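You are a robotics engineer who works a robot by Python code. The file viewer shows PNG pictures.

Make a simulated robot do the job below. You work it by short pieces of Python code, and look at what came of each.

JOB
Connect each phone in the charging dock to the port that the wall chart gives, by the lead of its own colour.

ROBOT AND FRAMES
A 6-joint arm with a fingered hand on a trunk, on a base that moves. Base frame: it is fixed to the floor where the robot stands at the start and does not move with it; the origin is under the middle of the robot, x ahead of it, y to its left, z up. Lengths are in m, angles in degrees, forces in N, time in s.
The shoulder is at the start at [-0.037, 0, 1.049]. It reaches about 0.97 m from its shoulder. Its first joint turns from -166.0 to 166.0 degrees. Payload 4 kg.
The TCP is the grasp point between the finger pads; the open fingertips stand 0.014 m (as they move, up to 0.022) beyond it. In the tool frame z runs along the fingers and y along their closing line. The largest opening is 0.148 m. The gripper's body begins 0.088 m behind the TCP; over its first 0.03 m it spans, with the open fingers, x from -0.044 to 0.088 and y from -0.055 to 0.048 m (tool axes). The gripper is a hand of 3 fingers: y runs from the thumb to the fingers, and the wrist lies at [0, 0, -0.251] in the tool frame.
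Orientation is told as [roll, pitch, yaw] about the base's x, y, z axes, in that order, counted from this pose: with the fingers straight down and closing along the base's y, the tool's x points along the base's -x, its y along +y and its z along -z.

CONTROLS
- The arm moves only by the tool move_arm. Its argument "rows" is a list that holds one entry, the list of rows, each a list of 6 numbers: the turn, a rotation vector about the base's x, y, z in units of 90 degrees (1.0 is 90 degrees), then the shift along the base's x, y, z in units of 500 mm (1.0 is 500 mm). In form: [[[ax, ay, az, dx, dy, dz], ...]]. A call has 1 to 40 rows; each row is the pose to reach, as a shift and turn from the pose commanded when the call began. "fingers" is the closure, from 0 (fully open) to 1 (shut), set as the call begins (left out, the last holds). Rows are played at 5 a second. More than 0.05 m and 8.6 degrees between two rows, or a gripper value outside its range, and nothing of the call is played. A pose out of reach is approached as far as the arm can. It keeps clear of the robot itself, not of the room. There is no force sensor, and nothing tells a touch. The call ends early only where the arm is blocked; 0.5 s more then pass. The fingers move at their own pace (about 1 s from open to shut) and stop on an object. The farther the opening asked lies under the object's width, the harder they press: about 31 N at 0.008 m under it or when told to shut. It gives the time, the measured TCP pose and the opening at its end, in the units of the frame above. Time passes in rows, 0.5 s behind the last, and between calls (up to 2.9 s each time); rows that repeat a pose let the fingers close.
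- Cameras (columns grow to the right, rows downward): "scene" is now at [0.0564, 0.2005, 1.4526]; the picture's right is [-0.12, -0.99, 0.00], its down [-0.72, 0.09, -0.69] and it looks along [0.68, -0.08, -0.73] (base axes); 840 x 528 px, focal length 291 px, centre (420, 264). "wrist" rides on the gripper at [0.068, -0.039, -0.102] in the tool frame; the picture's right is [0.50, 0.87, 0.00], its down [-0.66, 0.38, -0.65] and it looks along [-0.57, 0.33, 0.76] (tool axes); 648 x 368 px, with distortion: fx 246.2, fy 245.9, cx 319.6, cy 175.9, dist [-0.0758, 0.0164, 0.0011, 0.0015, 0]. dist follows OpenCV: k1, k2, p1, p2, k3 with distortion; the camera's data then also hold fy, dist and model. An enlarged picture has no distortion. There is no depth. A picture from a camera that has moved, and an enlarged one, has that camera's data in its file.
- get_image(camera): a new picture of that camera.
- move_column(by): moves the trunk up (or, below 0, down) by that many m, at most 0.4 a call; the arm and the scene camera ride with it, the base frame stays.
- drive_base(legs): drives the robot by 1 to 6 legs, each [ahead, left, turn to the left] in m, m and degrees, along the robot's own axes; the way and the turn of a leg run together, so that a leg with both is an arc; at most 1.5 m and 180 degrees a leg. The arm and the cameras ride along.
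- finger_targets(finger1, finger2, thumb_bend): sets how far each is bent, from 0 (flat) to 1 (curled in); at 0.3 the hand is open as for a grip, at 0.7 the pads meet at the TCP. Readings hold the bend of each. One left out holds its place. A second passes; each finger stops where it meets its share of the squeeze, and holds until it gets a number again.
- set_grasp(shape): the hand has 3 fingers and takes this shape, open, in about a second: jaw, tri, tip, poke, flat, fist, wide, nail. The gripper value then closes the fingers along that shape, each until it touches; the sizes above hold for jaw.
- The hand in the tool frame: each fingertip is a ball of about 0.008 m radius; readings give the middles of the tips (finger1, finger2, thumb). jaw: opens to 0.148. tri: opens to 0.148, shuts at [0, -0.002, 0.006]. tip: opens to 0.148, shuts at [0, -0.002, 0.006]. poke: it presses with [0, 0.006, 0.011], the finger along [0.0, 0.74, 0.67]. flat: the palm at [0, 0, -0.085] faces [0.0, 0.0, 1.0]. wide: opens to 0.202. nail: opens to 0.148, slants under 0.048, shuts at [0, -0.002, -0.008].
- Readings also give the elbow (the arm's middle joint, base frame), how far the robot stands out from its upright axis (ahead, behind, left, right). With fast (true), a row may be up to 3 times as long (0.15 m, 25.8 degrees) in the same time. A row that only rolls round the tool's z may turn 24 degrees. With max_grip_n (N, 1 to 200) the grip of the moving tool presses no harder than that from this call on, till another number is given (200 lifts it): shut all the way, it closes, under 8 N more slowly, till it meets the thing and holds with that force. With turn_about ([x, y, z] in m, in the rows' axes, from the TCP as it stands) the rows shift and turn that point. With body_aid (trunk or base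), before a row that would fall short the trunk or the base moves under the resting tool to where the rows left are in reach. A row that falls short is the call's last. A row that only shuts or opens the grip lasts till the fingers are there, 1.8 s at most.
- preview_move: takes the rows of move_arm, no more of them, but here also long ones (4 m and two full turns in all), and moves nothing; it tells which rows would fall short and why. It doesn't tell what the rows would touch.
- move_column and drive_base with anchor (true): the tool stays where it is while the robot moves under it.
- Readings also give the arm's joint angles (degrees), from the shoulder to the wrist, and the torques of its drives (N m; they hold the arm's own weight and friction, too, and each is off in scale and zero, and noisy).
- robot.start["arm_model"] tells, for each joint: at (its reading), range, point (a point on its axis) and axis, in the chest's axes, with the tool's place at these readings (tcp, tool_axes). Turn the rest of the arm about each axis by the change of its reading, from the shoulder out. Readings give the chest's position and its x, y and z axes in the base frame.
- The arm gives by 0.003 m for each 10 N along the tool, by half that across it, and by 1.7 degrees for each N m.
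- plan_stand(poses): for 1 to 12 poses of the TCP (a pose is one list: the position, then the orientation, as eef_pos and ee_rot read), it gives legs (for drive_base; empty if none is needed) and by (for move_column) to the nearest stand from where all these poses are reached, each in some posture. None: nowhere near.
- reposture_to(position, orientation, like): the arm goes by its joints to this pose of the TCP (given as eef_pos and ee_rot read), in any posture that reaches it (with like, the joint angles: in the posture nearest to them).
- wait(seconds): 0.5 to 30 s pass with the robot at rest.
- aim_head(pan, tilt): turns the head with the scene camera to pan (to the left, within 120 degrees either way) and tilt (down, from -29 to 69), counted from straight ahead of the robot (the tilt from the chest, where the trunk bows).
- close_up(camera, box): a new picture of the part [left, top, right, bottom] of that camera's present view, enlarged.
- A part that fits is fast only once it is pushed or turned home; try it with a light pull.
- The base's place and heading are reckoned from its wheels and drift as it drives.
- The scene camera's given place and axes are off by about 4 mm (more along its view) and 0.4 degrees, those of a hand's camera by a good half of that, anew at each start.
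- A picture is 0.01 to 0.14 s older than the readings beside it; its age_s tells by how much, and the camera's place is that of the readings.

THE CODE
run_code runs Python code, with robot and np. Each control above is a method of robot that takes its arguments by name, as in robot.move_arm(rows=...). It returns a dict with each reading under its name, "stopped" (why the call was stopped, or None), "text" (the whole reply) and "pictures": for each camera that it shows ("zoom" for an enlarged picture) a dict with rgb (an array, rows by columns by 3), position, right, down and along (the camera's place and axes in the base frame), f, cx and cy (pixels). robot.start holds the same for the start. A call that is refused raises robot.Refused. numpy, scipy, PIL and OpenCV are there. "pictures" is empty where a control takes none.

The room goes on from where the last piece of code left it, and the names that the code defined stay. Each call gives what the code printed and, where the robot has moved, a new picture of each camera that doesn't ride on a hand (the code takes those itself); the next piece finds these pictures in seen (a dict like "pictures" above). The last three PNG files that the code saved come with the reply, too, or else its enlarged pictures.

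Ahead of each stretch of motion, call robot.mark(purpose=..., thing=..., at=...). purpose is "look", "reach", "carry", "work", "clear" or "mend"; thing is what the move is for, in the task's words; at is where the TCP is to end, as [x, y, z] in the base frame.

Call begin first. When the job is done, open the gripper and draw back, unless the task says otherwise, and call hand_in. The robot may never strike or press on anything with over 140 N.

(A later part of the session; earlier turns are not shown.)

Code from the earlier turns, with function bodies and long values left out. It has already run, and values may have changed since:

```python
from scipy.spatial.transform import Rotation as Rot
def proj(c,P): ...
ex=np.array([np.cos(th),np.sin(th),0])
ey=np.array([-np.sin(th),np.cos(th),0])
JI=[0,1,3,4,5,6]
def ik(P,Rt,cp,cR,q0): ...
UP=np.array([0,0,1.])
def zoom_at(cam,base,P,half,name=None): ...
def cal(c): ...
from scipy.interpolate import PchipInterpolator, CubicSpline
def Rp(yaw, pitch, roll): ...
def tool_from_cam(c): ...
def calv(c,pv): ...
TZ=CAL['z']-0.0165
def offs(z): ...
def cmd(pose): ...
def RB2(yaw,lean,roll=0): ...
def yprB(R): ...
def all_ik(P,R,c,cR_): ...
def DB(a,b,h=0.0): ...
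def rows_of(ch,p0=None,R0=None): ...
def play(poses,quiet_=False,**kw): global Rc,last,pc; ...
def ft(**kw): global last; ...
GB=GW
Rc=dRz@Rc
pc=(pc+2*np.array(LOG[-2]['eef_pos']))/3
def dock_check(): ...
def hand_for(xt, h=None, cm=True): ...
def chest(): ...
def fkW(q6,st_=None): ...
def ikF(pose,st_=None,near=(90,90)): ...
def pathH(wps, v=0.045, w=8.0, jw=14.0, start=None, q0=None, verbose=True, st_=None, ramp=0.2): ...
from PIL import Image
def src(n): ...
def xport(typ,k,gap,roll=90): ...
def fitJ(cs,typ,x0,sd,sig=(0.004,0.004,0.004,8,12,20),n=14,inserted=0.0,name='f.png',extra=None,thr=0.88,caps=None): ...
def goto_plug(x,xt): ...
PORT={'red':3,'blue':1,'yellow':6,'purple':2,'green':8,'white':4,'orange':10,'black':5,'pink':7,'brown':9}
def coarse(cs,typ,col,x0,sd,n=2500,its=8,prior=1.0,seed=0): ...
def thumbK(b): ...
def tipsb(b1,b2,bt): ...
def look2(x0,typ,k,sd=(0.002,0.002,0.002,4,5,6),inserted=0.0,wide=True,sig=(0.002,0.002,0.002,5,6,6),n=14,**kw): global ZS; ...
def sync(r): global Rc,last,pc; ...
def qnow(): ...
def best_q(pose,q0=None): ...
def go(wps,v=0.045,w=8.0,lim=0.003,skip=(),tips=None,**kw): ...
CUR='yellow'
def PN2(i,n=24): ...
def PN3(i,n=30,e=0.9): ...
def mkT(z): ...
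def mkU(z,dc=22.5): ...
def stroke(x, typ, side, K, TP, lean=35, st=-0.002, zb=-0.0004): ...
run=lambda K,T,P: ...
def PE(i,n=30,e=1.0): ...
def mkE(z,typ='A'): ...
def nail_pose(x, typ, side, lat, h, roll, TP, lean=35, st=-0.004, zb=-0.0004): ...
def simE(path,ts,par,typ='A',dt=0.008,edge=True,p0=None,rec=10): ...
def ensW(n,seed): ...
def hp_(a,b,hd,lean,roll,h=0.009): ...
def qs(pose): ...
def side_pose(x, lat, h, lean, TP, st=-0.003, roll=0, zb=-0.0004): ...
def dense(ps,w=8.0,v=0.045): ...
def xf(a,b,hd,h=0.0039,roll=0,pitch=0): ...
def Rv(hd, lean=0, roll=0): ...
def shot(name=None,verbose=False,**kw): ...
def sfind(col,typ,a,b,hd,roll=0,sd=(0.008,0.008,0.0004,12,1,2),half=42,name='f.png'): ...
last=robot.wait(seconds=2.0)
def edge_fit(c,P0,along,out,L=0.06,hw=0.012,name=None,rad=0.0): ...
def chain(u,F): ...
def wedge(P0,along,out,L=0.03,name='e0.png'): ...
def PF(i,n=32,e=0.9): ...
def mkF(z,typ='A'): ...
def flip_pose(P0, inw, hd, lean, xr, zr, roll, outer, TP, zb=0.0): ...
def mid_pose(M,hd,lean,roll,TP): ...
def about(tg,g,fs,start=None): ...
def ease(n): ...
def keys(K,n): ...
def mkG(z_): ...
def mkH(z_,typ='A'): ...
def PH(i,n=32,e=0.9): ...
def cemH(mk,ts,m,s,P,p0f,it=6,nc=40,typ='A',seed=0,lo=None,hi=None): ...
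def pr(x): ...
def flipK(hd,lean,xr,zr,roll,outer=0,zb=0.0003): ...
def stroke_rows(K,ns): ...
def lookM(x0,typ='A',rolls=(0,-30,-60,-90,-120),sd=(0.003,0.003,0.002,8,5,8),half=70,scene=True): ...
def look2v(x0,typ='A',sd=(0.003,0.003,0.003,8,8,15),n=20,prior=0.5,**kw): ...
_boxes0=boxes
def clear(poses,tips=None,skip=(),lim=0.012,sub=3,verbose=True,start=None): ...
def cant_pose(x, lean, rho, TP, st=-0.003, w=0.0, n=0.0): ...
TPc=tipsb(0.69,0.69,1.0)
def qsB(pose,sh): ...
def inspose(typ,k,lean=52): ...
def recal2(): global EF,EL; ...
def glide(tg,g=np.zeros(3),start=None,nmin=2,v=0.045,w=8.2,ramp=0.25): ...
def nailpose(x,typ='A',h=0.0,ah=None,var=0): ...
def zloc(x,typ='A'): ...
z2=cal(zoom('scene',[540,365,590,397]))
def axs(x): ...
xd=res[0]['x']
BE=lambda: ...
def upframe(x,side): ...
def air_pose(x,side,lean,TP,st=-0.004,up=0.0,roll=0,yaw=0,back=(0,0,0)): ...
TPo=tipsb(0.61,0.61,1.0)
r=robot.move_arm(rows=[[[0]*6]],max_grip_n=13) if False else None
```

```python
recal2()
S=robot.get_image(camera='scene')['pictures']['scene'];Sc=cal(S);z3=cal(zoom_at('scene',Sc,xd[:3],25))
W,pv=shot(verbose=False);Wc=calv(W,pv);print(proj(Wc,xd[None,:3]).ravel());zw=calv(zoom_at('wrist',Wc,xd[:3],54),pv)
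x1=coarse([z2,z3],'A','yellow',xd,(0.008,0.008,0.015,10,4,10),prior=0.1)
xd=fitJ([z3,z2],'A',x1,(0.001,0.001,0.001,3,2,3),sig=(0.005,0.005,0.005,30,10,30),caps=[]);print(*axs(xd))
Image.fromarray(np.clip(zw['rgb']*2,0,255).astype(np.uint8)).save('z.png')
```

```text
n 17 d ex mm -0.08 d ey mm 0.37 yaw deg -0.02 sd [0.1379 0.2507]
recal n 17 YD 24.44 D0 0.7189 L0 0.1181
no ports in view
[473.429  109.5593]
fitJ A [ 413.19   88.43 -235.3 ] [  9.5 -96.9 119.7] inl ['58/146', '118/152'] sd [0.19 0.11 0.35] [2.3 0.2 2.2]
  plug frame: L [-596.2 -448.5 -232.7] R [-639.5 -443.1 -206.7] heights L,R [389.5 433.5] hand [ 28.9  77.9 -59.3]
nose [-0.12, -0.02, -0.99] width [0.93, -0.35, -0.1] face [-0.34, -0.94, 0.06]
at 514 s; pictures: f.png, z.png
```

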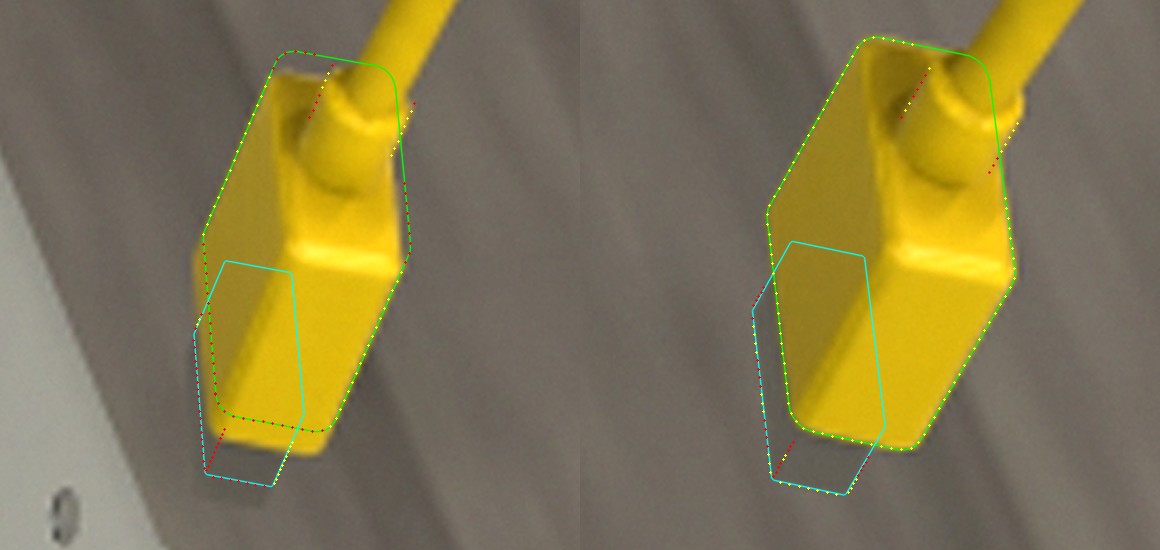

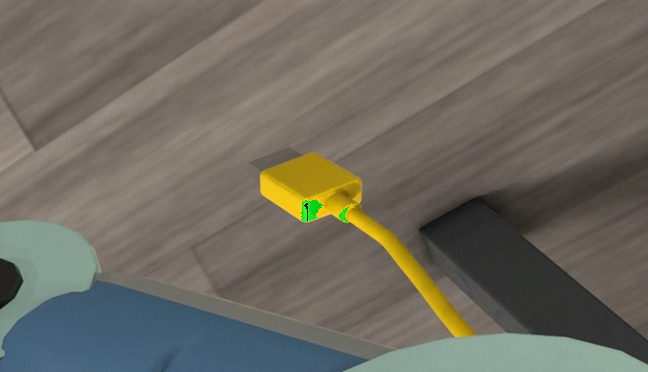

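```python
def rotcam(c,Q,P):
    d=dict(c);d['position']=P+Q@(np.array(c['position'])-P)
    for k in('right','down','along'): d[k]=Q@np.array(c[k])
    return d
def fitAir(cs,typ,U,P,sd=(0.003,0.003,0.003,6,6,8),sig=(0.002,0.002,0.002,6,6,8),prior=0.3,n=16,fine=None,**kw):
    # U: upright frame (nose, left, up); the plug is fitted as standing upright in that frame
    Q=U.T;cq=[rotcam(c,Q,P) for c in cs];x0=np.r_[P,0,0,90]
    x1=coarse(cq,typ,CUR,x0,sd,prior=prior);x2=fitJ(cq if fine is None else [cq[i] for i in fine],typ,x1,(0.0007,0.0007,0.0007,2,2.5,3),sig=sig,n=n,**kw)
    P2=P+U@(x2[:3]-P);U2=U@Rp(x2[3],x2[4],x2[5]-90)
    tp,tR=tool_from_cam(cs[0]);T=[tp+tR@np.array(t) for t in last['fingertips']]
    print('air',np.round([P2@ex*1e3,P2@ey*1e3,(P2[2]-TZ)*1e3],1),'nose',np.round(BE()@U2[:,0],2),'up',np.round(BE()@U2[:,2],2),'tips',[np.round(U2.T@(t-P2)*1e3,1).tolist() for t in T],'hand',np.round(yprB(U2.T@tR),1))
    return P2,U2
def cams(P,half=70,scene=True,sh=25):
    W,pv=shot(verbose=False);Image.fromarray(W['rgb']).resize((1296,736),Image.BICUBIC).save('w.png');cs=[calv(zoom_at('wrist',calv(W,pv),P,half),pv)]
    if scene:
        S=robot.get_image(camera='scene')['pictures']['scene'];cs.append(cal(zoom_at('scene',cal(S),P,sh)))
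    return cs
def air_pose(P,U,lean,TP,st=-0.004,up=0.0,roll=0,yaw=0,back=(0,0,0)):
    R=U@RB2(yaw,lean,roll);return P+U@(np.array([st,0,up])+back)-R@((TP[0]+TP[1])/2),R
Ud=upframe(xd,-1);Pd=xd[:3].copy()
Pd,Ud=fitAir([zw,z3],'A',Ud,Pd,sd=(0.01,0.005,0.005,5,5,8))
XB=[]
def boxes(): return _boxes0()+XB
XB=[('cord',[0.385,0.08,-0.1],[0.41,0.105,0.01]),('plug',[0.40,0.078,-0.26],[0.425,0.10,-0.1])]
tg=cmd(air_pose(Pd,Ud,50,TPc,back=(-0.02,0,0.04)))
ps=pathH([(tg[0],tg[1],best_q(tg))]);clear(ps,TPo)
```

```text
fitJ A [ 415.57   87.35 -235.28] [-24.9   0.8  89.8] inl ['97/126', '110/146'] sd [0.13 0.04 0.08] [0.2 0.3 0.2]
  plug frame: L [-247.5  232.   135.5] R [-253.3  192.8  167.2] heights L,R [ -6.  -45.2] hand [-8.5 82.1 51.1]
air [ 412.9   88.4 -237.9] nose [-0.13 -0.01 -0.99] up [-0.93  0.34  0.12] tips [[-253.3, -167.2, 192.8], [-247.5, -135.5, 232.0], [-249.2, -185.2, 239.2]] hand [-9.1 80.8 51.3]
rows 11 way [[-8, -10, 128, -3, 51, 82], [22, 29, 138, -4, -33, 4]] J2min -10 J3max 141
clearance {'plug': (11.6, 'F1tip', 10)}
at 514 s; pictures: f.png
```

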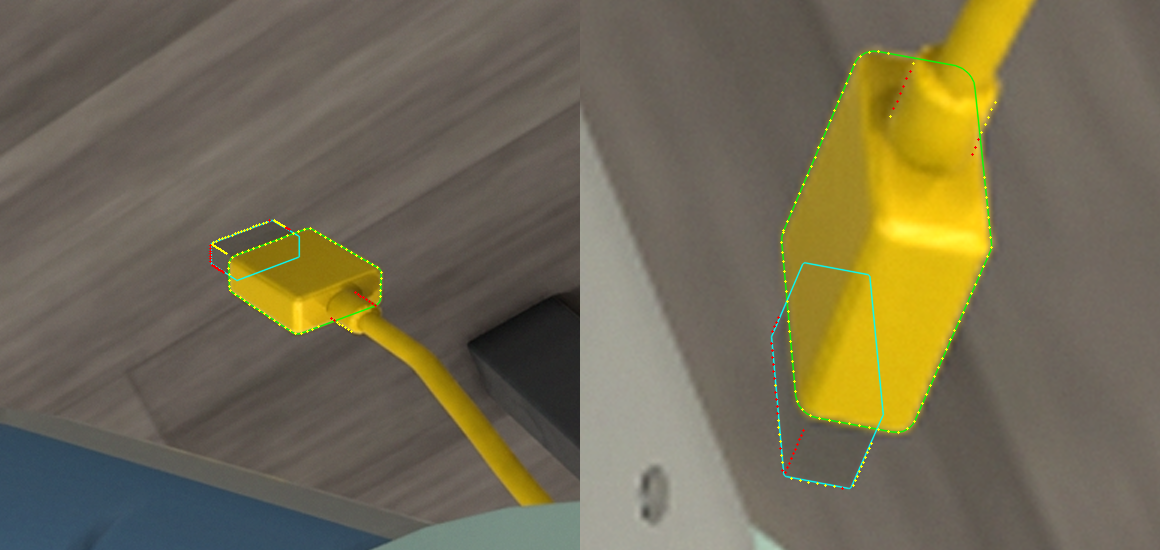

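```python
ft(finger1=0.62,finger2=0.62,thumb_bend=1.0)
go([tg],tips=TPo,max_grip_n=13)
cs=cams(Pd,scene=False);Pd,Ud=fitAir(cs,'A',Ud,Pd);dp,dR=offs(cs[0]);print(dp*1e3)
```

```text
t 515.4 bend [0.65, 0.66, 0.59] tips [[21.3, 12.0, -4.6], [-19.9, 12.5, -6.0], [-0.4, -14.1, -11.2]] 
rows 11 way [[-8, -10, 127, -3, 51, 82], [22, 29, 138, -4, -33, 4]] J2min -10 J3max 141
clearance {'plug': (11.6, 'F1tip', 10)}
t 518.1 tips [[20.8, 10.4, 5.7], [-20.1, 10.9, 6.2], [0.0, 28.8, -39.3]] q [22, 29, 138, -5, -33, 4] tq [2.37, -17.43, -1.04, 0.28, -0.47, 0.11] err [-1.1 -0.3  0. ]
no ports in view
fitJ A [ 419.93   90.73 -245.8 ] [-25.4   0.5  88.5] inl ['100/111'] sd [0.84 0.64 1.22] [0.5 0.8 0.6]
  plug frame: L [-31.7  41.8 -14.7] R [-31.3  41.5  26.2] heights L,R [-204.7 -203.9] hand [-0.3 50.4 -0. ]
air [ 417.8   80.9 -244. ] nose [-0.13  0.01 -0.99] up [-0.94  0.32  0.13] tips [[-31.3, -26.2, 41.5], [-31.7, 14.7, 41.8], [-77.8, -6.3, 56.9]] hand [ 0.6 49.9  1.5]
[-0.1736 -0.4626  0.6996]
at 518 s; pictures: scene, w.png, f.png
```

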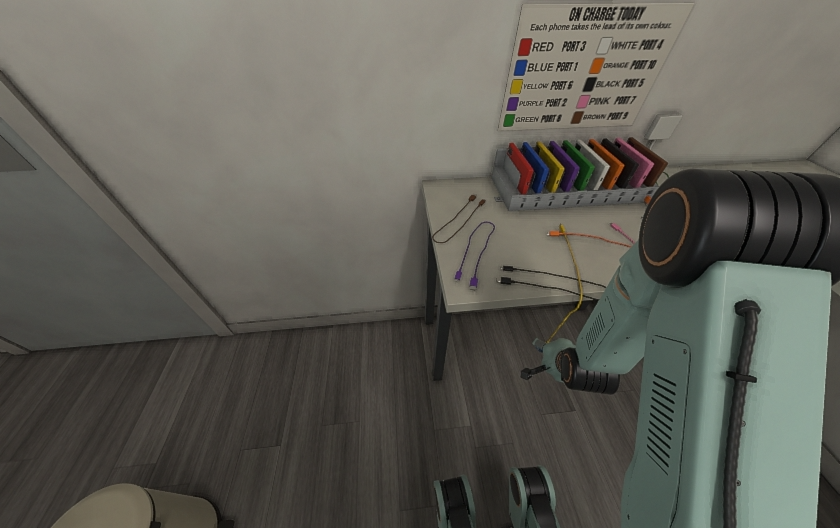

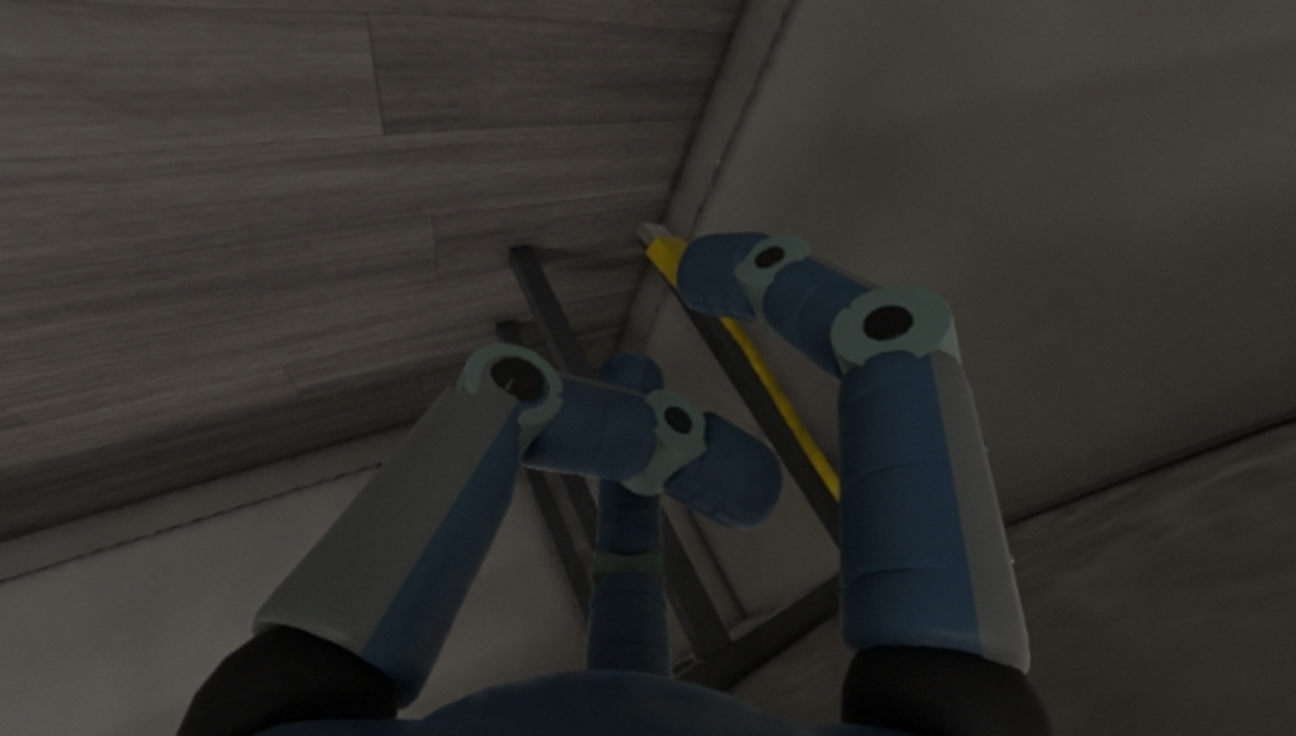

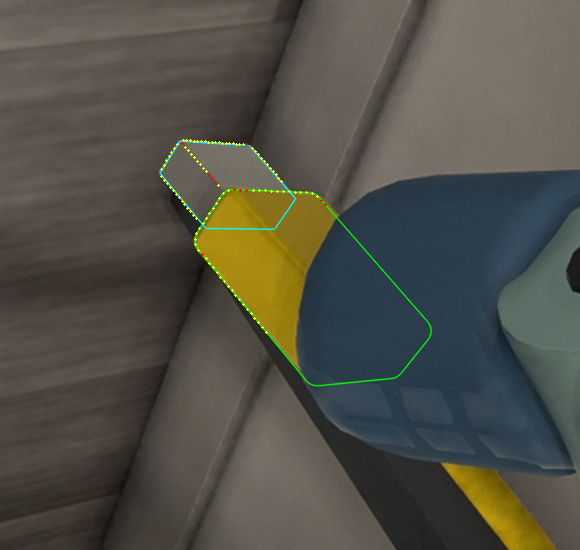

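```python
P_,U_=fitAir([cs[0],zw],'A',Ud,DB(0.4129,0.0884,-0.2379),sd=(0.002,0.002,0.002,3,3,3))
Pd,Ud=P_,U_
XB=[]
tg=cmd(air_pose(Pd,Ud,50,TPc,st=-0.004));ps=glide(tg,nmin=6);play(ps)
cs=cams(Pd,scene=False);P_,U_=fitAir(cs,'A',Ud,Pd);print(offs(cs[0])[0]*1e3)
```

```text
fitJ A [ 414.46   89.55 -239.25] [-23.1  -0.9  91.4] inl ['108/110', '28/51'] sd [0.15 0.15 0.2 ] [0.3 0.4 0.4]
  plug frame: L [-27.4  34.5 -19.9] R [-28.   35.1  21. ] heights L,R [-203.8 -204.2] hand [ 0.6 49.9  1.5]
air [ 413.5   86.4 -239. ] nose [-0.12 -0.02 -0.99] up [-0.93  0.34  0.11] tips [[-28.0, -21.0, 35.1], [-27.4, 19.9, 34.5], [-74.2, 0.3, 49.4]] hand [-0.7 50.8  0.2]
t 519.6 tips [[20.8, 10.4, 5.7], [-20.1, 10.9, 6.2], [0.0, 28.8, -39.3]] q [22, 35, 131, -3, -32, 3] tq [1.97, -18.51, -1.74, 0.25, -0.48, 0.09] err [ 0.9 -1.1 -0.4]
no ports in view
fitJ A [ 413.94   87.71 -241.99] [-24.7   1.1  90.4] inl ['190/209'] sd [0.13 0.14 0.2 ] [0.2 0.3 0.2]
  plug frame: L [ -7.2  -2.  -19.3] R [-6.8 -0.9 21.6] heights L,R [-244.  -243.2] hand [ 0.3 50.2 -0.2]
air [ 415.9   84.  -239. ] nose [-0.14 -0.01 -0.99] up [-0.93  0.35  0.13] tips [[-6.8, -21.6, -0.9], [-7.2, 19.3, -2.0], [-53.1, -1.1, 14.4]] hand [ 0.6 49.1 -0.6]
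[-0.3661  0.2214  1.0731]
at 520 s; pictures: scene, w.png, f.png
```

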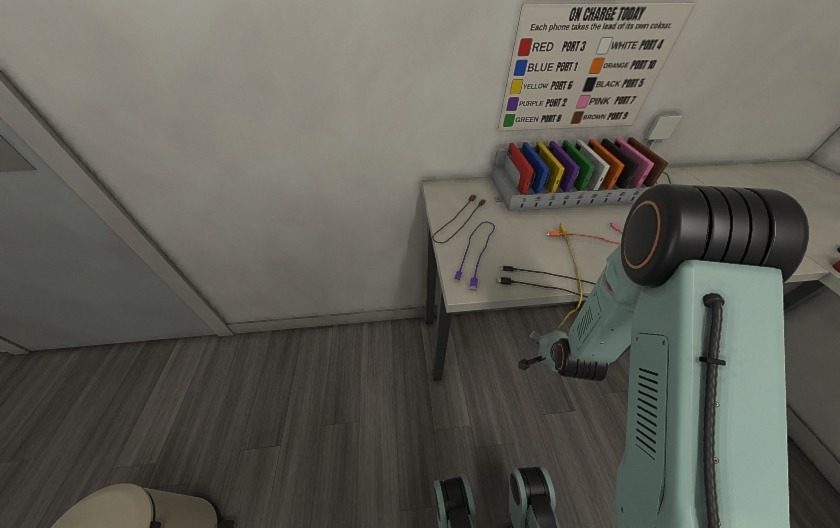

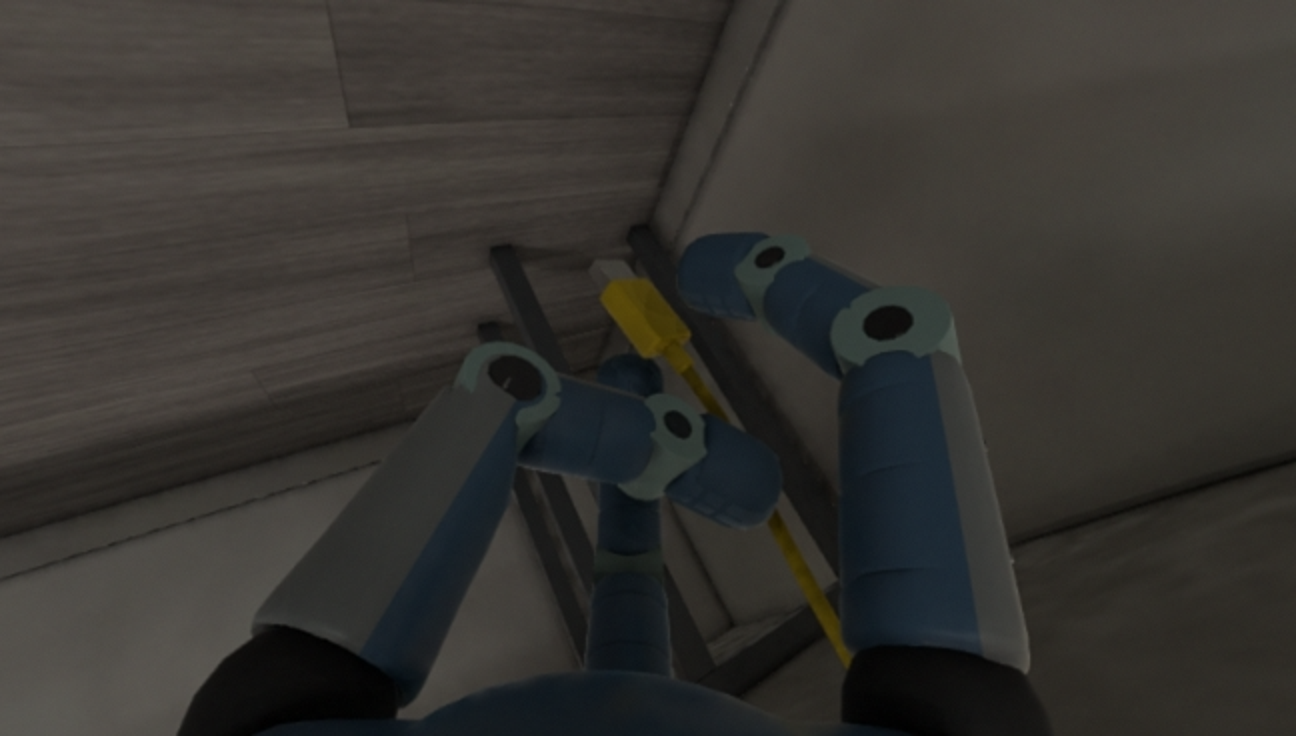

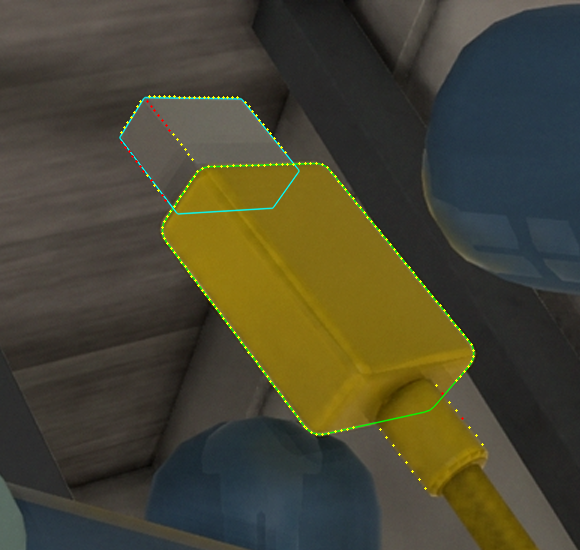

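```python
Pd,Ud=P_,U_;dp,dR=offs(cs[0]);TPg=tipsb(0.678,0.678,1.0)
tg=cmd(air_pose(Pd,Ud,50,TPg,st=-0.004,up=0.0003));play(glide(tg,nmin=2))
ft(finger1=0.695,finger2=0.695)
cs=cams(Pd,scene=False);P_,U_=fitAir(cs,'A',Ud,Pd);print(offs(cs[0])[0]*1e3)
```

```text
t 520.2 tips [[20.8, 10.4, 5.7], [-20.1, 10.9, 6.2], [0.0, 28.8, -39.3]] q [22, 35, 130, -4, -31, 4] tq [2.64, -18.58, -1.74, 0.04, -0.34, 0.17] err [ 0.5  0.6 -0.8]
t 521.7 bend [0.68, 0.67, 1.0] tips [[11.0, 5.3, 5.7], [-11.0, 4.9, 6.8], [0.0, 28.4, -37.8]] 
no ports in view
fitJ A [ 416.6    84.97 -241.27] [-25.6   0.5  89.6] inl ['106/116'] sd [0.45 0.43 0.64] [0.2 0.4 0.5]
  plug frame: L [-3.9  3.8 -9.1] R [-4.5  4.2 12.9] heights L,R [-237.5 -237. ] hand [ 0.1 49.6 -0.2]
air [ 417.5   82.2 -239.5] nose [-0.14  0.02 -0.99] up [-0.93  0.34  0.14] tips [[-4.5, -12.9, 4.2], [-3.9, 9.1, 3.8], [-52.7, -3.1, 15.2]] hand [ 1.3 49.1  0.2]
[ 0.5921 -0.4184  0.0651]
at 522 s; pictures: scene, w.png, f.png
```

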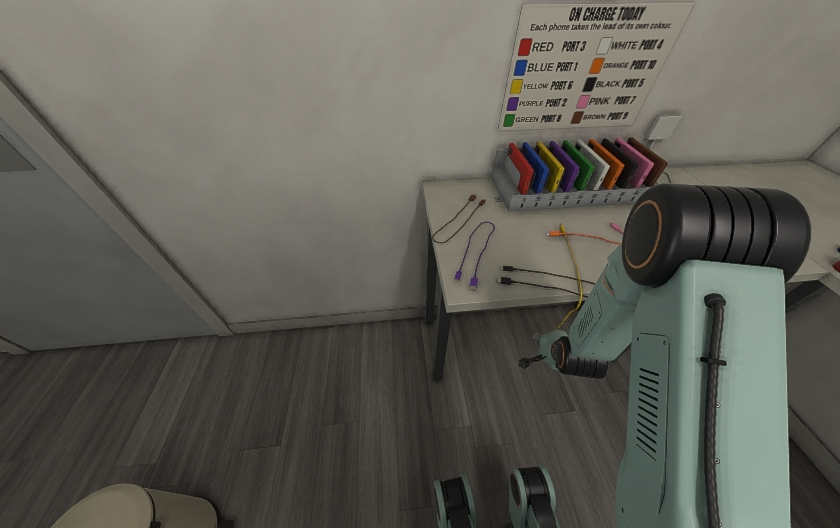

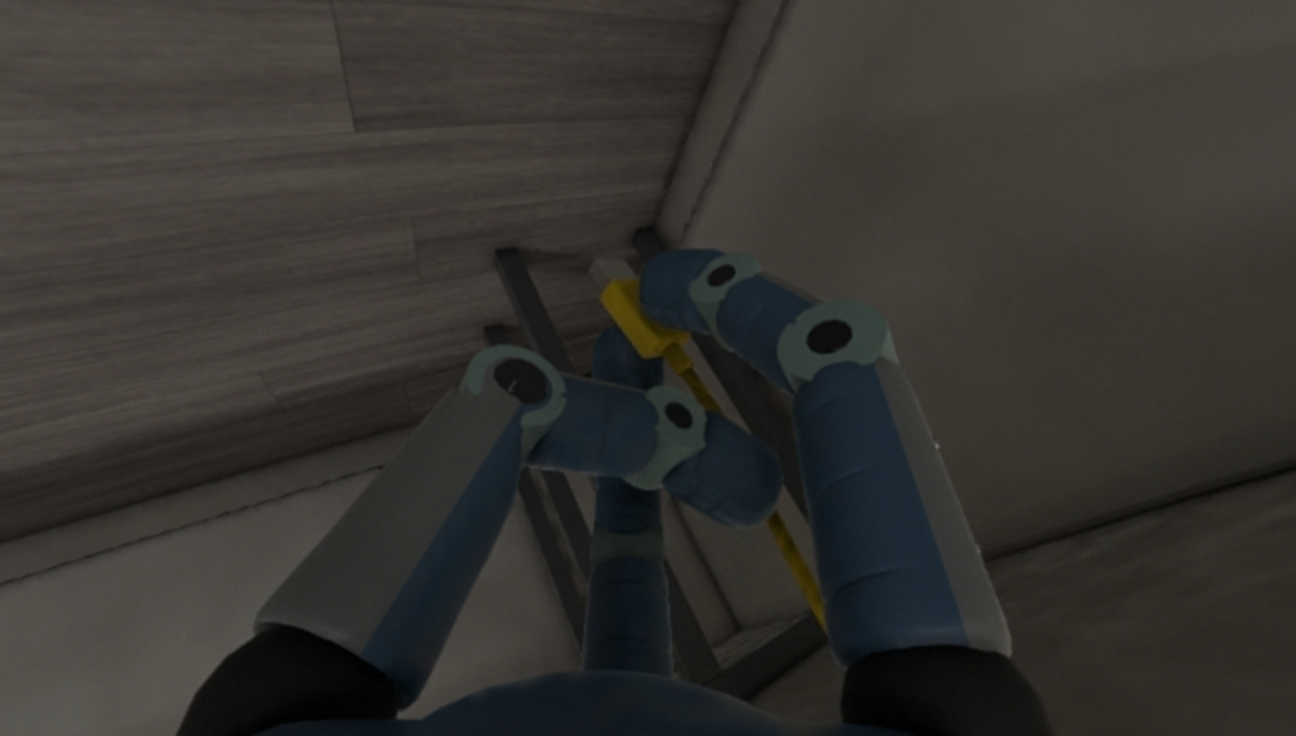

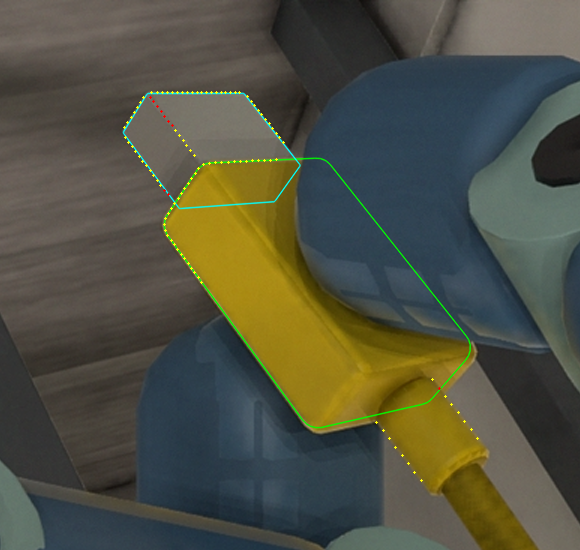

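```python
def hold(P,U,c):
    # in-hand pose; slide along the view ray until the plug is midway between the tips
    tp,tR=tool_from_cam(c);F=np.array(last['fingertips']);M=tp+tR@(F[0]+F[1])/2;d=P-np.array(c['position']);d/=np.linalg.norm(d)
    s=np.clip(((M-P)@U[:,1])/(d@U[:,1]),-0.005,0.005);P=P+d*s;print('ray fix %.1f; tips at'%(s*1e3),np.round(U.T@(M-P)*1e3,1))
    return tR.T@(P-tp),tR.T@U@Rp(0,0,90)
HI=hold(P_,U_,cs[0]);k=PORT['yellow'];print(k)
dp,dR=np.zeros(3),np.eye(3)
xa=xport('A',k,0.05);xa[2]+=0.02
wps=[DB(0.365,0.09,-0.16),DB(0.36,0.07,0.03),DB(0.48,0.0,0.09),hand_for(xa),hand_for(xport('A',k,0.006))]
wq=[w if len(w)==3 else (w[0],w[1],best_q(w)) for w in wps]
ps=pathH(wq);clear(ps);print(robot.preview_move(rows=[rows_of(ps)])['text'][:200])
for p_,R_ in ps[::2]: print(np.round(BE()@(p_-[0,0,TZ])*1e3),np.round(BE()@(R_@HI[1][:,0]),2))
```

```text
ray fix -3.7; tips at [-2.7  0.   1.2]
6
rows 42 way [[21, 35, 130, -3, -30, 3], [40, 36, 70, -114, -39, -81], [37, 43, 58, -120, -39, -73]] J2min -7 J3max 148
clearance {'frame': (9.8, 'F1m', 0), 'table': (9.5, 'F2d', 41)}
Traceback (most recent call last):
  File "code421", line 11, in <module>
    ps=pathH(wq);clear(ps);print(robot.preview_move(rows=[rows_of(ps)])['text'][:200])
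                                 ~~~~~~~~~~~~~~~~~~^^^^^^^^^^^^^^^^^^^^
Refused: the rows must be a list of 1 to 40 entries
at 522 s; pictures: none, as the robot has not moved
```

```python
def pathH(wps,v=0.045,w=8.0,jw=14.,start=None,q0=None,verbose=True,st_=None,ramp=2.0,tail=None):
    p0,R0=(pc,Rc) if start is None else start;st_=chest() if st_ is None else st_
    if q0 is None: q0=ik(p0,R0,*st_,np.array(last['joint angles']))[0][JI] if start is None else ikF(start,st_)
    P=[p0+R0@GB];Q=[q0]
    for x in wps:
        if len(x)==3 and np.ndim(x[0])==0: P.append(np.array(x));Q.append(None)
        else: P.append(x[0]+x[1]@GB);Q.append(np.array(x[2],float) if len(x)==3 else ikF(x,st_))
    P=np.array(P);d=np.linalg.norm(np.diff(P,axis=0),axis=1)/v+1e-6;kn=[i for i,q in enumerate(Q) if q is not None]
    for a,b in zip(kn,kn[1:]):
        need=max(np.degrees(Rot.from_matrix(fkW(Q[a],st_)[1]@fkW(Q[b],st_)[1].T).magnitude())/w,abs(Q[a]-Q[b]).max()/jw);d[a:b]*=max(1,need/d[a:b].sum())
    s=np.r_[0,np.cumsum(d)];fp=PchipInterpolator(s,P);fq=PchipInterpolator(s[kn],np.array([Q[i] for i in kn]))
    g=lambda q:(lambda o:o[0]+o[1]@GB)(fkW(q,st_))
    def solve(sv,qp=None):
        q=fq(sv).copy();Pt=fp(sv)
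        if qp is not None: q[:3]=qp[:3]
        for it in range(14):
            g0=g(q);e=Pt-g0
            if np.linalg.norm(e)<1e-6: break
            J=np.array([(g(q+np.eye(6)[j]*0.01)-g0)/0.01 for j in range(3)]).T;q[:3]+=np.clip(np.linalg.solve(J,e),-10,10)
        return q
    sv=np.linspace(0,s[-1],80);qq=[]
    for x in sv: qq.append(solve(x,qq[-1] if qq else None))
    qq=np.array(qq);o=[fkW(q,st_) for q in qq]
    m=np.array([max(np.linalg.norm(a[0]-b[0])/v,np.degrees(Rot.from_matrix(a[1]@b[1].T).magnitude())/w,abs(qa-qb).max()/jw,1e-6) for a,b,qa,qb in zip(o,o[1:],qq,qq[1:])]);M=np.r_[0,np.cumsum(m)]
    n=max(2,int(M[-1]));tail=ramp if tail is None else tail
    while True:
        t=np.arange(n)+0.5;vel=np.minimum(np.minimum(t/ramp,(n-t)/tail),1)
        if vel.sum()>=M[-1]: break
        n+=1
    u=np.interp(np.cumsum(vel)/vel.sum()*M[-1],M,sv);qo=np.array([solve(x,qq[np.argmin(abs(sv-x))]) for x in u]);out=[fkW(q,st_) for q in qo]
    out[-1]=(wps[-1][0],wps[-1][1]);pathH.q=qo
    if verbose: print('rows',n,'way',[np.round(Q[i]).astype(int).tolist() for i in kn],'J2min',round(qq[:,1].min()),'J3',round(qq[:,2].min()),round(qq[:,2].max()),'|J5|min',round(abs(qq[:,4]).min()))
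    return out
wps=[DB(0.385,0.095,-0.15),DB(0.378,0.10,0.0),DB(0.47,0.03,0.10),hand_for(xa),hand_for(xport('A',k,0.006))]
wq=[w if len(w)==3 else (w[0],w[1],best_q(w)) for w in wps]
ps=pathH(wq,tail=4);clear(ps);print(robot.preview_move(rows=[rows_of(ps[:40])])['text'][:200])
for (p_,R_),q in list(zip(ps,pathH.q))[::2]: print(np.round(BE()@(p_-[0,0,TZ])*1e3),np.round(BE()@(R_@HI[1][:,0]),2),np.round(q))
```

```text
rows 29 way [[21, 35, 130, -3, -30, 3], [40, 36, 70, -114, -39, -81], [37, 43, 58, -120, -39, -73]] J2min -6 J3 58 147 |J5|min 30
clearance {'frame': (10.3, 'F1m', 0), 'table': (9.5, 'F2d', 28)}
would fall short: row 25, 26, 27, 28, 29 (row 25: joint 6 at its end (1 is at the shoulder); short by 0.018 m and 155.0 degrees; another posture of the arm reaches the last pose; with body_aid the rob
[ 406.   88. -229.] [-0.15 -0.   -0.99] [ 22.  34. 131.  -4. -30.   2.]
[ 393.   90. -205.] [-0.16 -0.14 -0.98] [ 23.  30. 135.  -9. -32.  -9.]
[ 380.   92. -174.] [-0.13 -0.3  -0.94] [ 26.  25. 139. -15. -33. -20.]
[ 374.   92. -139.] [-0.03 -0.46 -0.89] [ 28.  19. 142. -22. -34. -31.]
[373.  92. -99.] [ 0.11 -0.59 -0.8 ] [ 31.  13. 145. -29. -35. -42.]
[372.  92. -56.] [ 0.26 -0.68 -0.68] [ 34.   7. 146. -36. -36. -51.]
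[372.  92. -12.] [ 0.42 -0.74 -0.53] [ 37.   0. 147. -44. -37. -59.]
[379.  88.  28.] [ 0.57 -0.74 -0.36] [ 40.  -5. 146. -53. -38. -66.]
[407.  67.  71.] [ 0.7  -0.69 -0.19] [ 42.  -5. 139. -62. -38. -71.]
[451.  36. 104.] [ 0.81 -0.59 -0.05] [ 43.  -1. 128. -71. -39. -76.]
[498.   2. 106.] [ 0.9  -0.43  0.02] [ 44.   6. 115. -83. -39. -79.]
[551. -38.  88.] [ 0.97 -0.26  0.02] [ 43.  17.  99. -96. -39. -81.]
[613. -77.  60.] [ 1.   -0.08  0.01] [  41.   29.   80. -109.  -39.  -81.]
[668. -93.  35.] [ 1.    0.01 -0.  ] [  38.   40.   63. -117.  -39.  -77.]
[688. -92.  26.] [1. 0. 0.] [  37.   43.   58. -120.  -39.  -73.]
at 522 s; pictures: scene
```

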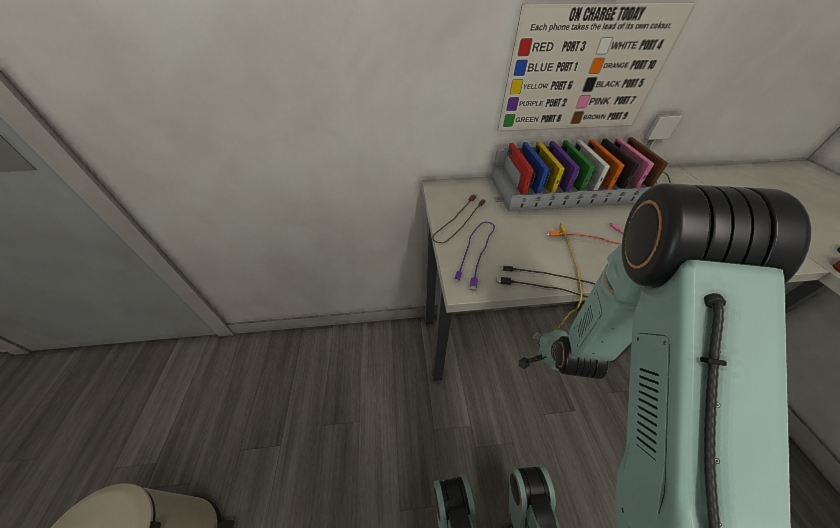

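```python
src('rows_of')
def rows_of(poses):
    out=[];prev=np.zeros(3)
    for p,R in poses:
        rv=Rot.from_matrix(R@Rc.T).as_rotvec();a=np.linalg.norm(rv)
        if a>1e-6:
            alt=rv*(1-2*np.pi/a)
            if np.linalg.norm(alt-prev)<np.linalg.norm(rv-prev): rv=alt
        prev=rv;out.append([float(v) for v in np.r_[rv/(np.pi/2),(p-pc)/0.5]])
    return out
R1=Rot.from_rotvec(UP*np.radians(-15)).as_matrix()@Rot.from_rotvec(ey*np.radians(20)).as_matrix()@Rc
w1=(DB(0.376,0.11,0.0)-R1@GB,R1);print(np.round(BE()@R1[:,2],2),qs(w1))
q1=min(qs(w1),key=lambda q:abs(q[3]));qa=[q for q in qs(hand_for(xa)) if q[4]>0][0];qb=[q for q in qs(hand_for(xport('A',k,0.006))) if q[4]>0][0]
def withq(pose,q0): return pose[0],pose[1],min(all_ik(pose[0],pose[1],*chest()),key=lambda q:abs(q-q0).sum())
wq=[DB(0.388,0.10,-0.15),withq(w1,q1),DB(0.47,0.03,0.09),withq(hand_for(xa),qa),withq(hand_for(xport('A',k,0.006)),qb)]
ps=pathH(wq,tail=4);clear(ps);print(robot.preview_move(rows=[rows_of(ps[:40])])['text'][:200])
for (p_,R_),q in list(zip(ps,pathH.q))[::2]: print(np.round(BE()@(p_-[0,0,TZ])*1e3),np.round(BE()@(R_@HI[1][:,0]),2),np.round(q))
```

```text
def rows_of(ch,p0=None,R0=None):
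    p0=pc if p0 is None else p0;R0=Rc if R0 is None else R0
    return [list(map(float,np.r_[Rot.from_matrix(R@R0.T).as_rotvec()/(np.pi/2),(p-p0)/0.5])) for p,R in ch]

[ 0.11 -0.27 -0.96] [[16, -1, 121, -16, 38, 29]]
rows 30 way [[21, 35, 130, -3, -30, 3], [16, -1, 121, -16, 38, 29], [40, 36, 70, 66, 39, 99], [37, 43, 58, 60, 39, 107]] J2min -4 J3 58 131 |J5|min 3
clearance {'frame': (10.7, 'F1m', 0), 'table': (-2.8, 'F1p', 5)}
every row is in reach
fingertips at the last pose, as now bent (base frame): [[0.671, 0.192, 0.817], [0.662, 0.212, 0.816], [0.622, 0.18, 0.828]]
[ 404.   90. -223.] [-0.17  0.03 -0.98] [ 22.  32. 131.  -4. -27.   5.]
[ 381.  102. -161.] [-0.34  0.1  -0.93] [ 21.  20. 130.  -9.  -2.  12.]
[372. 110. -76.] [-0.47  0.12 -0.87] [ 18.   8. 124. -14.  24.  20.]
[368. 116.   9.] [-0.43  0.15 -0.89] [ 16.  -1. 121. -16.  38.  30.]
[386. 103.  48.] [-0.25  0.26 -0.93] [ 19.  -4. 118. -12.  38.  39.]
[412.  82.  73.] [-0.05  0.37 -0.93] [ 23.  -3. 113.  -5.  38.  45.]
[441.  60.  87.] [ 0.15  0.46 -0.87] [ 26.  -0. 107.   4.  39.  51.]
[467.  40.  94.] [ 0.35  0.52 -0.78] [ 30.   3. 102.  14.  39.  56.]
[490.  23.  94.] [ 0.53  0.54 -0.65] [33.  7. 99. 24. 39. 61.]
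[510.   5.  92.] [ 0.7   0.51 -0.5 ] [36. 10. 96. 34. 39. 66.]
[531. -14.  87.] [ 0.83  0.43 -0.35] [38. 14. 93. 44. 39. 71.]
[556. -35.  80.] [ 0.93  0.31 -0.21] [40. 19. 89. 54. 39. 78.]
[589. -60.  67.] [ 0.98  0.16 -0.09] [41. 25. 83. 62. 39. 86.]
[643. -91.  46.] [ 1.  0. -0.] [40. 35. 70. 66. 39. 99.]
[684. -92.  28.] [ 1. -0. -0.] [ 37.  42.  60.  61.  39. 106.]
at 522 s; pictures: scene
```

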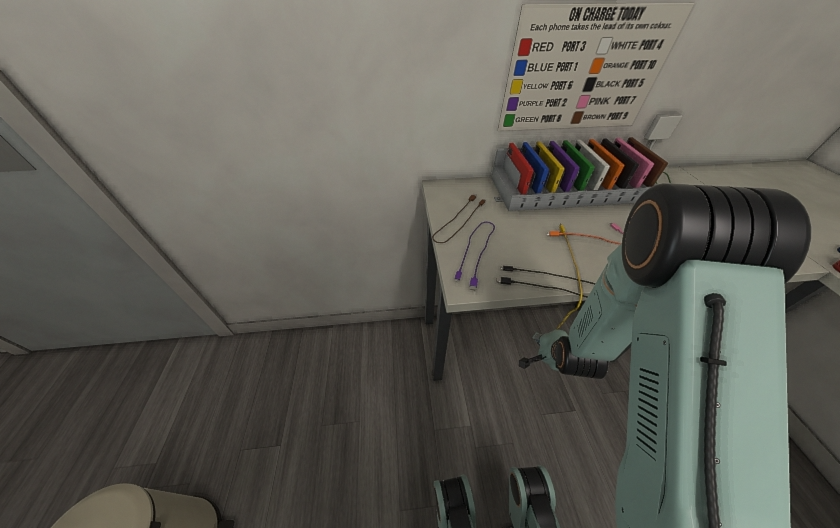

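```python
def rows_of(poses,p0=None,R0=None):
    p0=pc if p0 is None else p0;R0=Rc if R0 is None else R0;out=[];prev=np.zeros(3)
    for p,R in poses:
        rv=Rot.from_matrix(R@R0.T).as_rotvec();a=np.linalg.norm(rv)
        if a>1e-6:
            alt=rv*(1-2*np.pi/a)
            if np.linalg.norm(alt-prev)<np.linalg.norm(rv-prev): rv=alt
        prev=rv;out.append([float(v) for v in np.r_[rv/(np.pi/2),(p-p0)/0.5]])
    return out
w1=(DB(0.350,0.11,0.0)-R1@GB,R1)
wq=[DB(0.362,0.10,-0.15),withq(w1,q1),DB(0.47,0.03,0.09),withq(hand_for(xa),qa),withq(hand_for(xport('A',k,0.006)),qb)]
def go(wps,v=0.045,w=8.0,lim=0.003,skip=(),tips=None,tail=None,dry=False,**kw):
    q=qnow();L=[]
    for x_ in wps:
        if len(x_)==2: q=best_q(x_,q);L.append((x_[0],x_[1],q))
        else:
            L.append(x_)
            if np.ndim(x_[0]): q=np.array(x_[2])
    ps=pathH(L,v=v,w=w,tail=tail,q0=ik(pc,Rc,*chest(),np.array(last['joint angles']))[0][JI]);res=clear(ps,tips,skip=skip)
    bad={k:v_ for k,v_ in res.items() if v_[0]<lim and not(k=='table' and v_[0]>-0.004 and v_[1][-1] in'pd' and v_[1][-2:]!='1p' and v_[1][-2:]!='2p')}
    if bad: raise RuntimeError('clearance '+str(bad))
    t_=robot.preview_move(rows=[rows_of(ps[:40])])['text']
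    if 'every row' not in t_: raise RuntimeError('preview: '+t_[:400])
    return ps if dry else play(ps,**kw)
robot.mark(purpose='carry',thing='yellow lead, dock plug (to port 6)',at=wq[-1][0].tolist())
go(wq,tail=4)
x,z=look2(xport('A',k,0.006),'A',k)
```

```text
rows 31 way [[21, 35, 130, -3, -30, 3], [17, -4, 125, -16, 36, 28], [40, 36, 70, 66, 39, 99], [37, 43, 58, 60, 39, 107]] J2min -7 J3 58 133 |J5|min 1
clearance {'frame': (11.6, 'F1m', 0), 'table': (9.5, 'F2d', 30)}
t 528.2 tips [[10.1, 6.0, 6.6], [-8.5, 6.7, 7.1], [-0.3, 26.4, -41.4]] q [37, 43, 58, 60, 39, 107] tq [4.38, -27.67, -8.01, 0.75, -0.21, 0.08] err [ 0.9  0.9 -1.7]
   tieE n 61 (19 horiz) score 0.37 shift [0.08 0.05]
fitJ A [694.16 -90.59  12.05] [ 2.7 -1.2 95. ] inl ['111/115', '58/74'] sd [0.03 0.07 0.08] [0.2 0.3 0.4]
  plug frame: L [-4.   0.9 -8.2] R [-4.4  3.3 10.2] heights L,R [13.8 14.5] hand [25.7 49.1  0.3]
  tip rel port: ahead -4.43 left 2.11 up -4.89 | yaw 2.7 pitch -1.2 roll 95.0
at 528 s; pictures: scene, w.png, f.png
```

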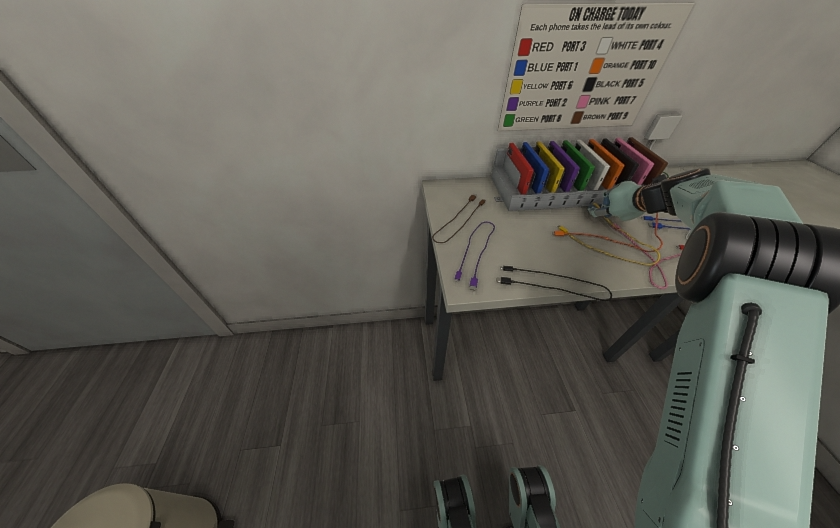

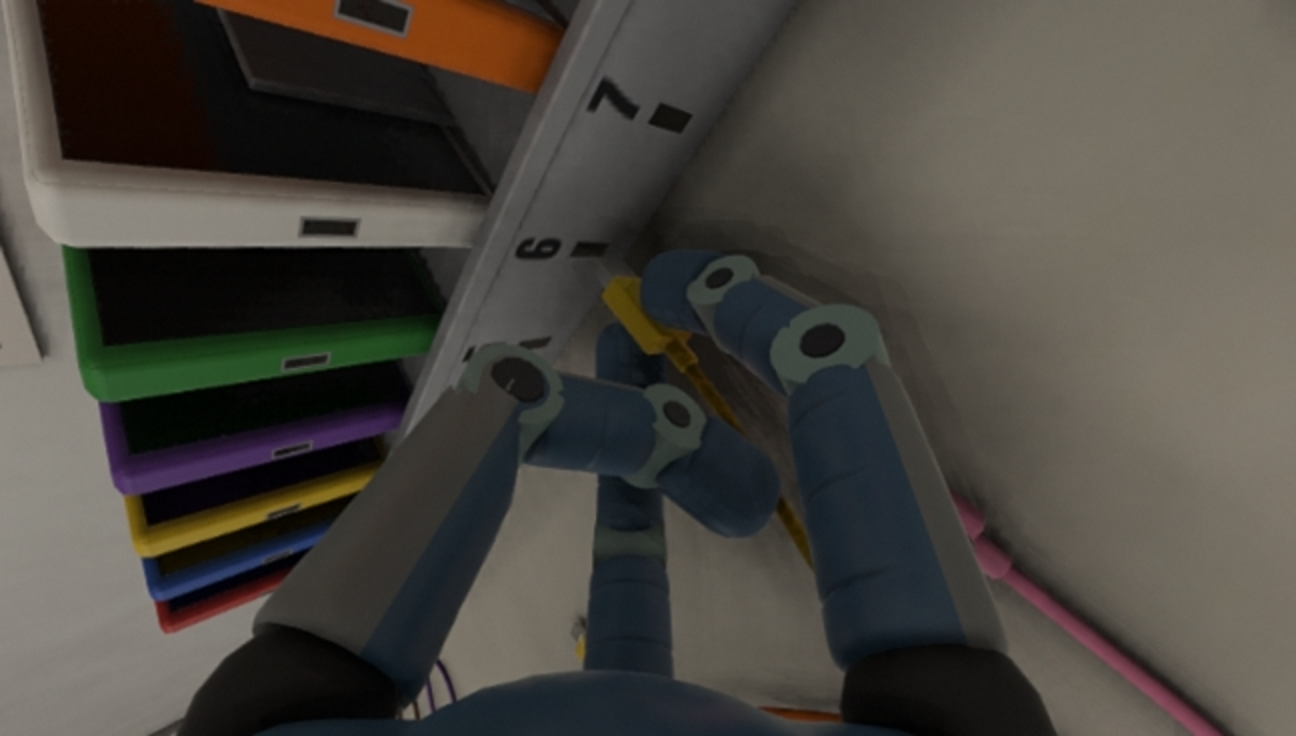

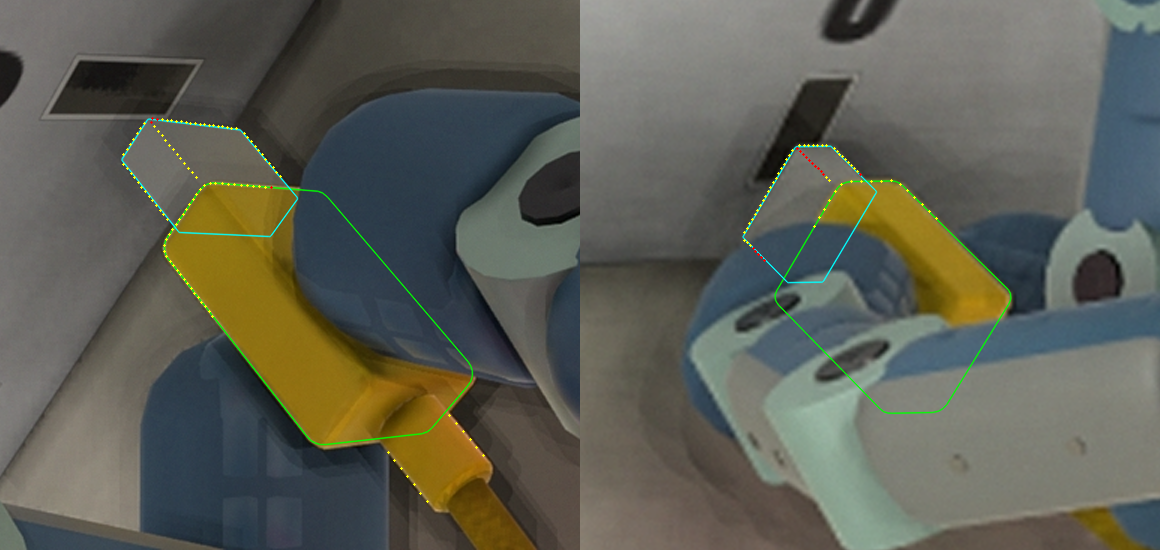

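```python
def align(x,typ,k,gap=0.0013,**kw):
    xt=xport(typ,k,gap);tg=goto_plug(x,xt);play(glide(tg,nmin=3)+[tg]);return look2(xt,typ,k,sd=(0.001,0.001,0.001,2,3,3),**kw)
x,z=align(x,'A',k)
```

```text
t 529.2 tips [[10.1, 6.0, 6.6], [-8.5, 6.7, 7.1], [-0.3, 26.4, -41.4]] q [35, 40, 63, 62, 31, 103] tq [4.32, -26.45, -7.92, 0.5, -0.24, 0.16] err [-0.  -0.3 -0.9]
   tieE n 35 (12 horiz) score 0.41 shift [0.06 0.09]
fitJ A [697.21 -91.56  16.96] [ 0.2 -0.2 89.7] inl ['98/115', '53/73'] sd [0.04 0.06 0.08] [0.2 0.3 0.4]
  plug frame: L [-3.9  0.8 -8.3] R [-4.4  3.2 10.2] heights L,R [17.8 20.2] hand [22.9 50.6 -4.9]
  tip rel port: ahead -1.36 left 0.22 up 0.40 | yaw 0.2 pitch -0.2 roll 89.7
at 529 s; pictures: scene, w.png, f.png
```

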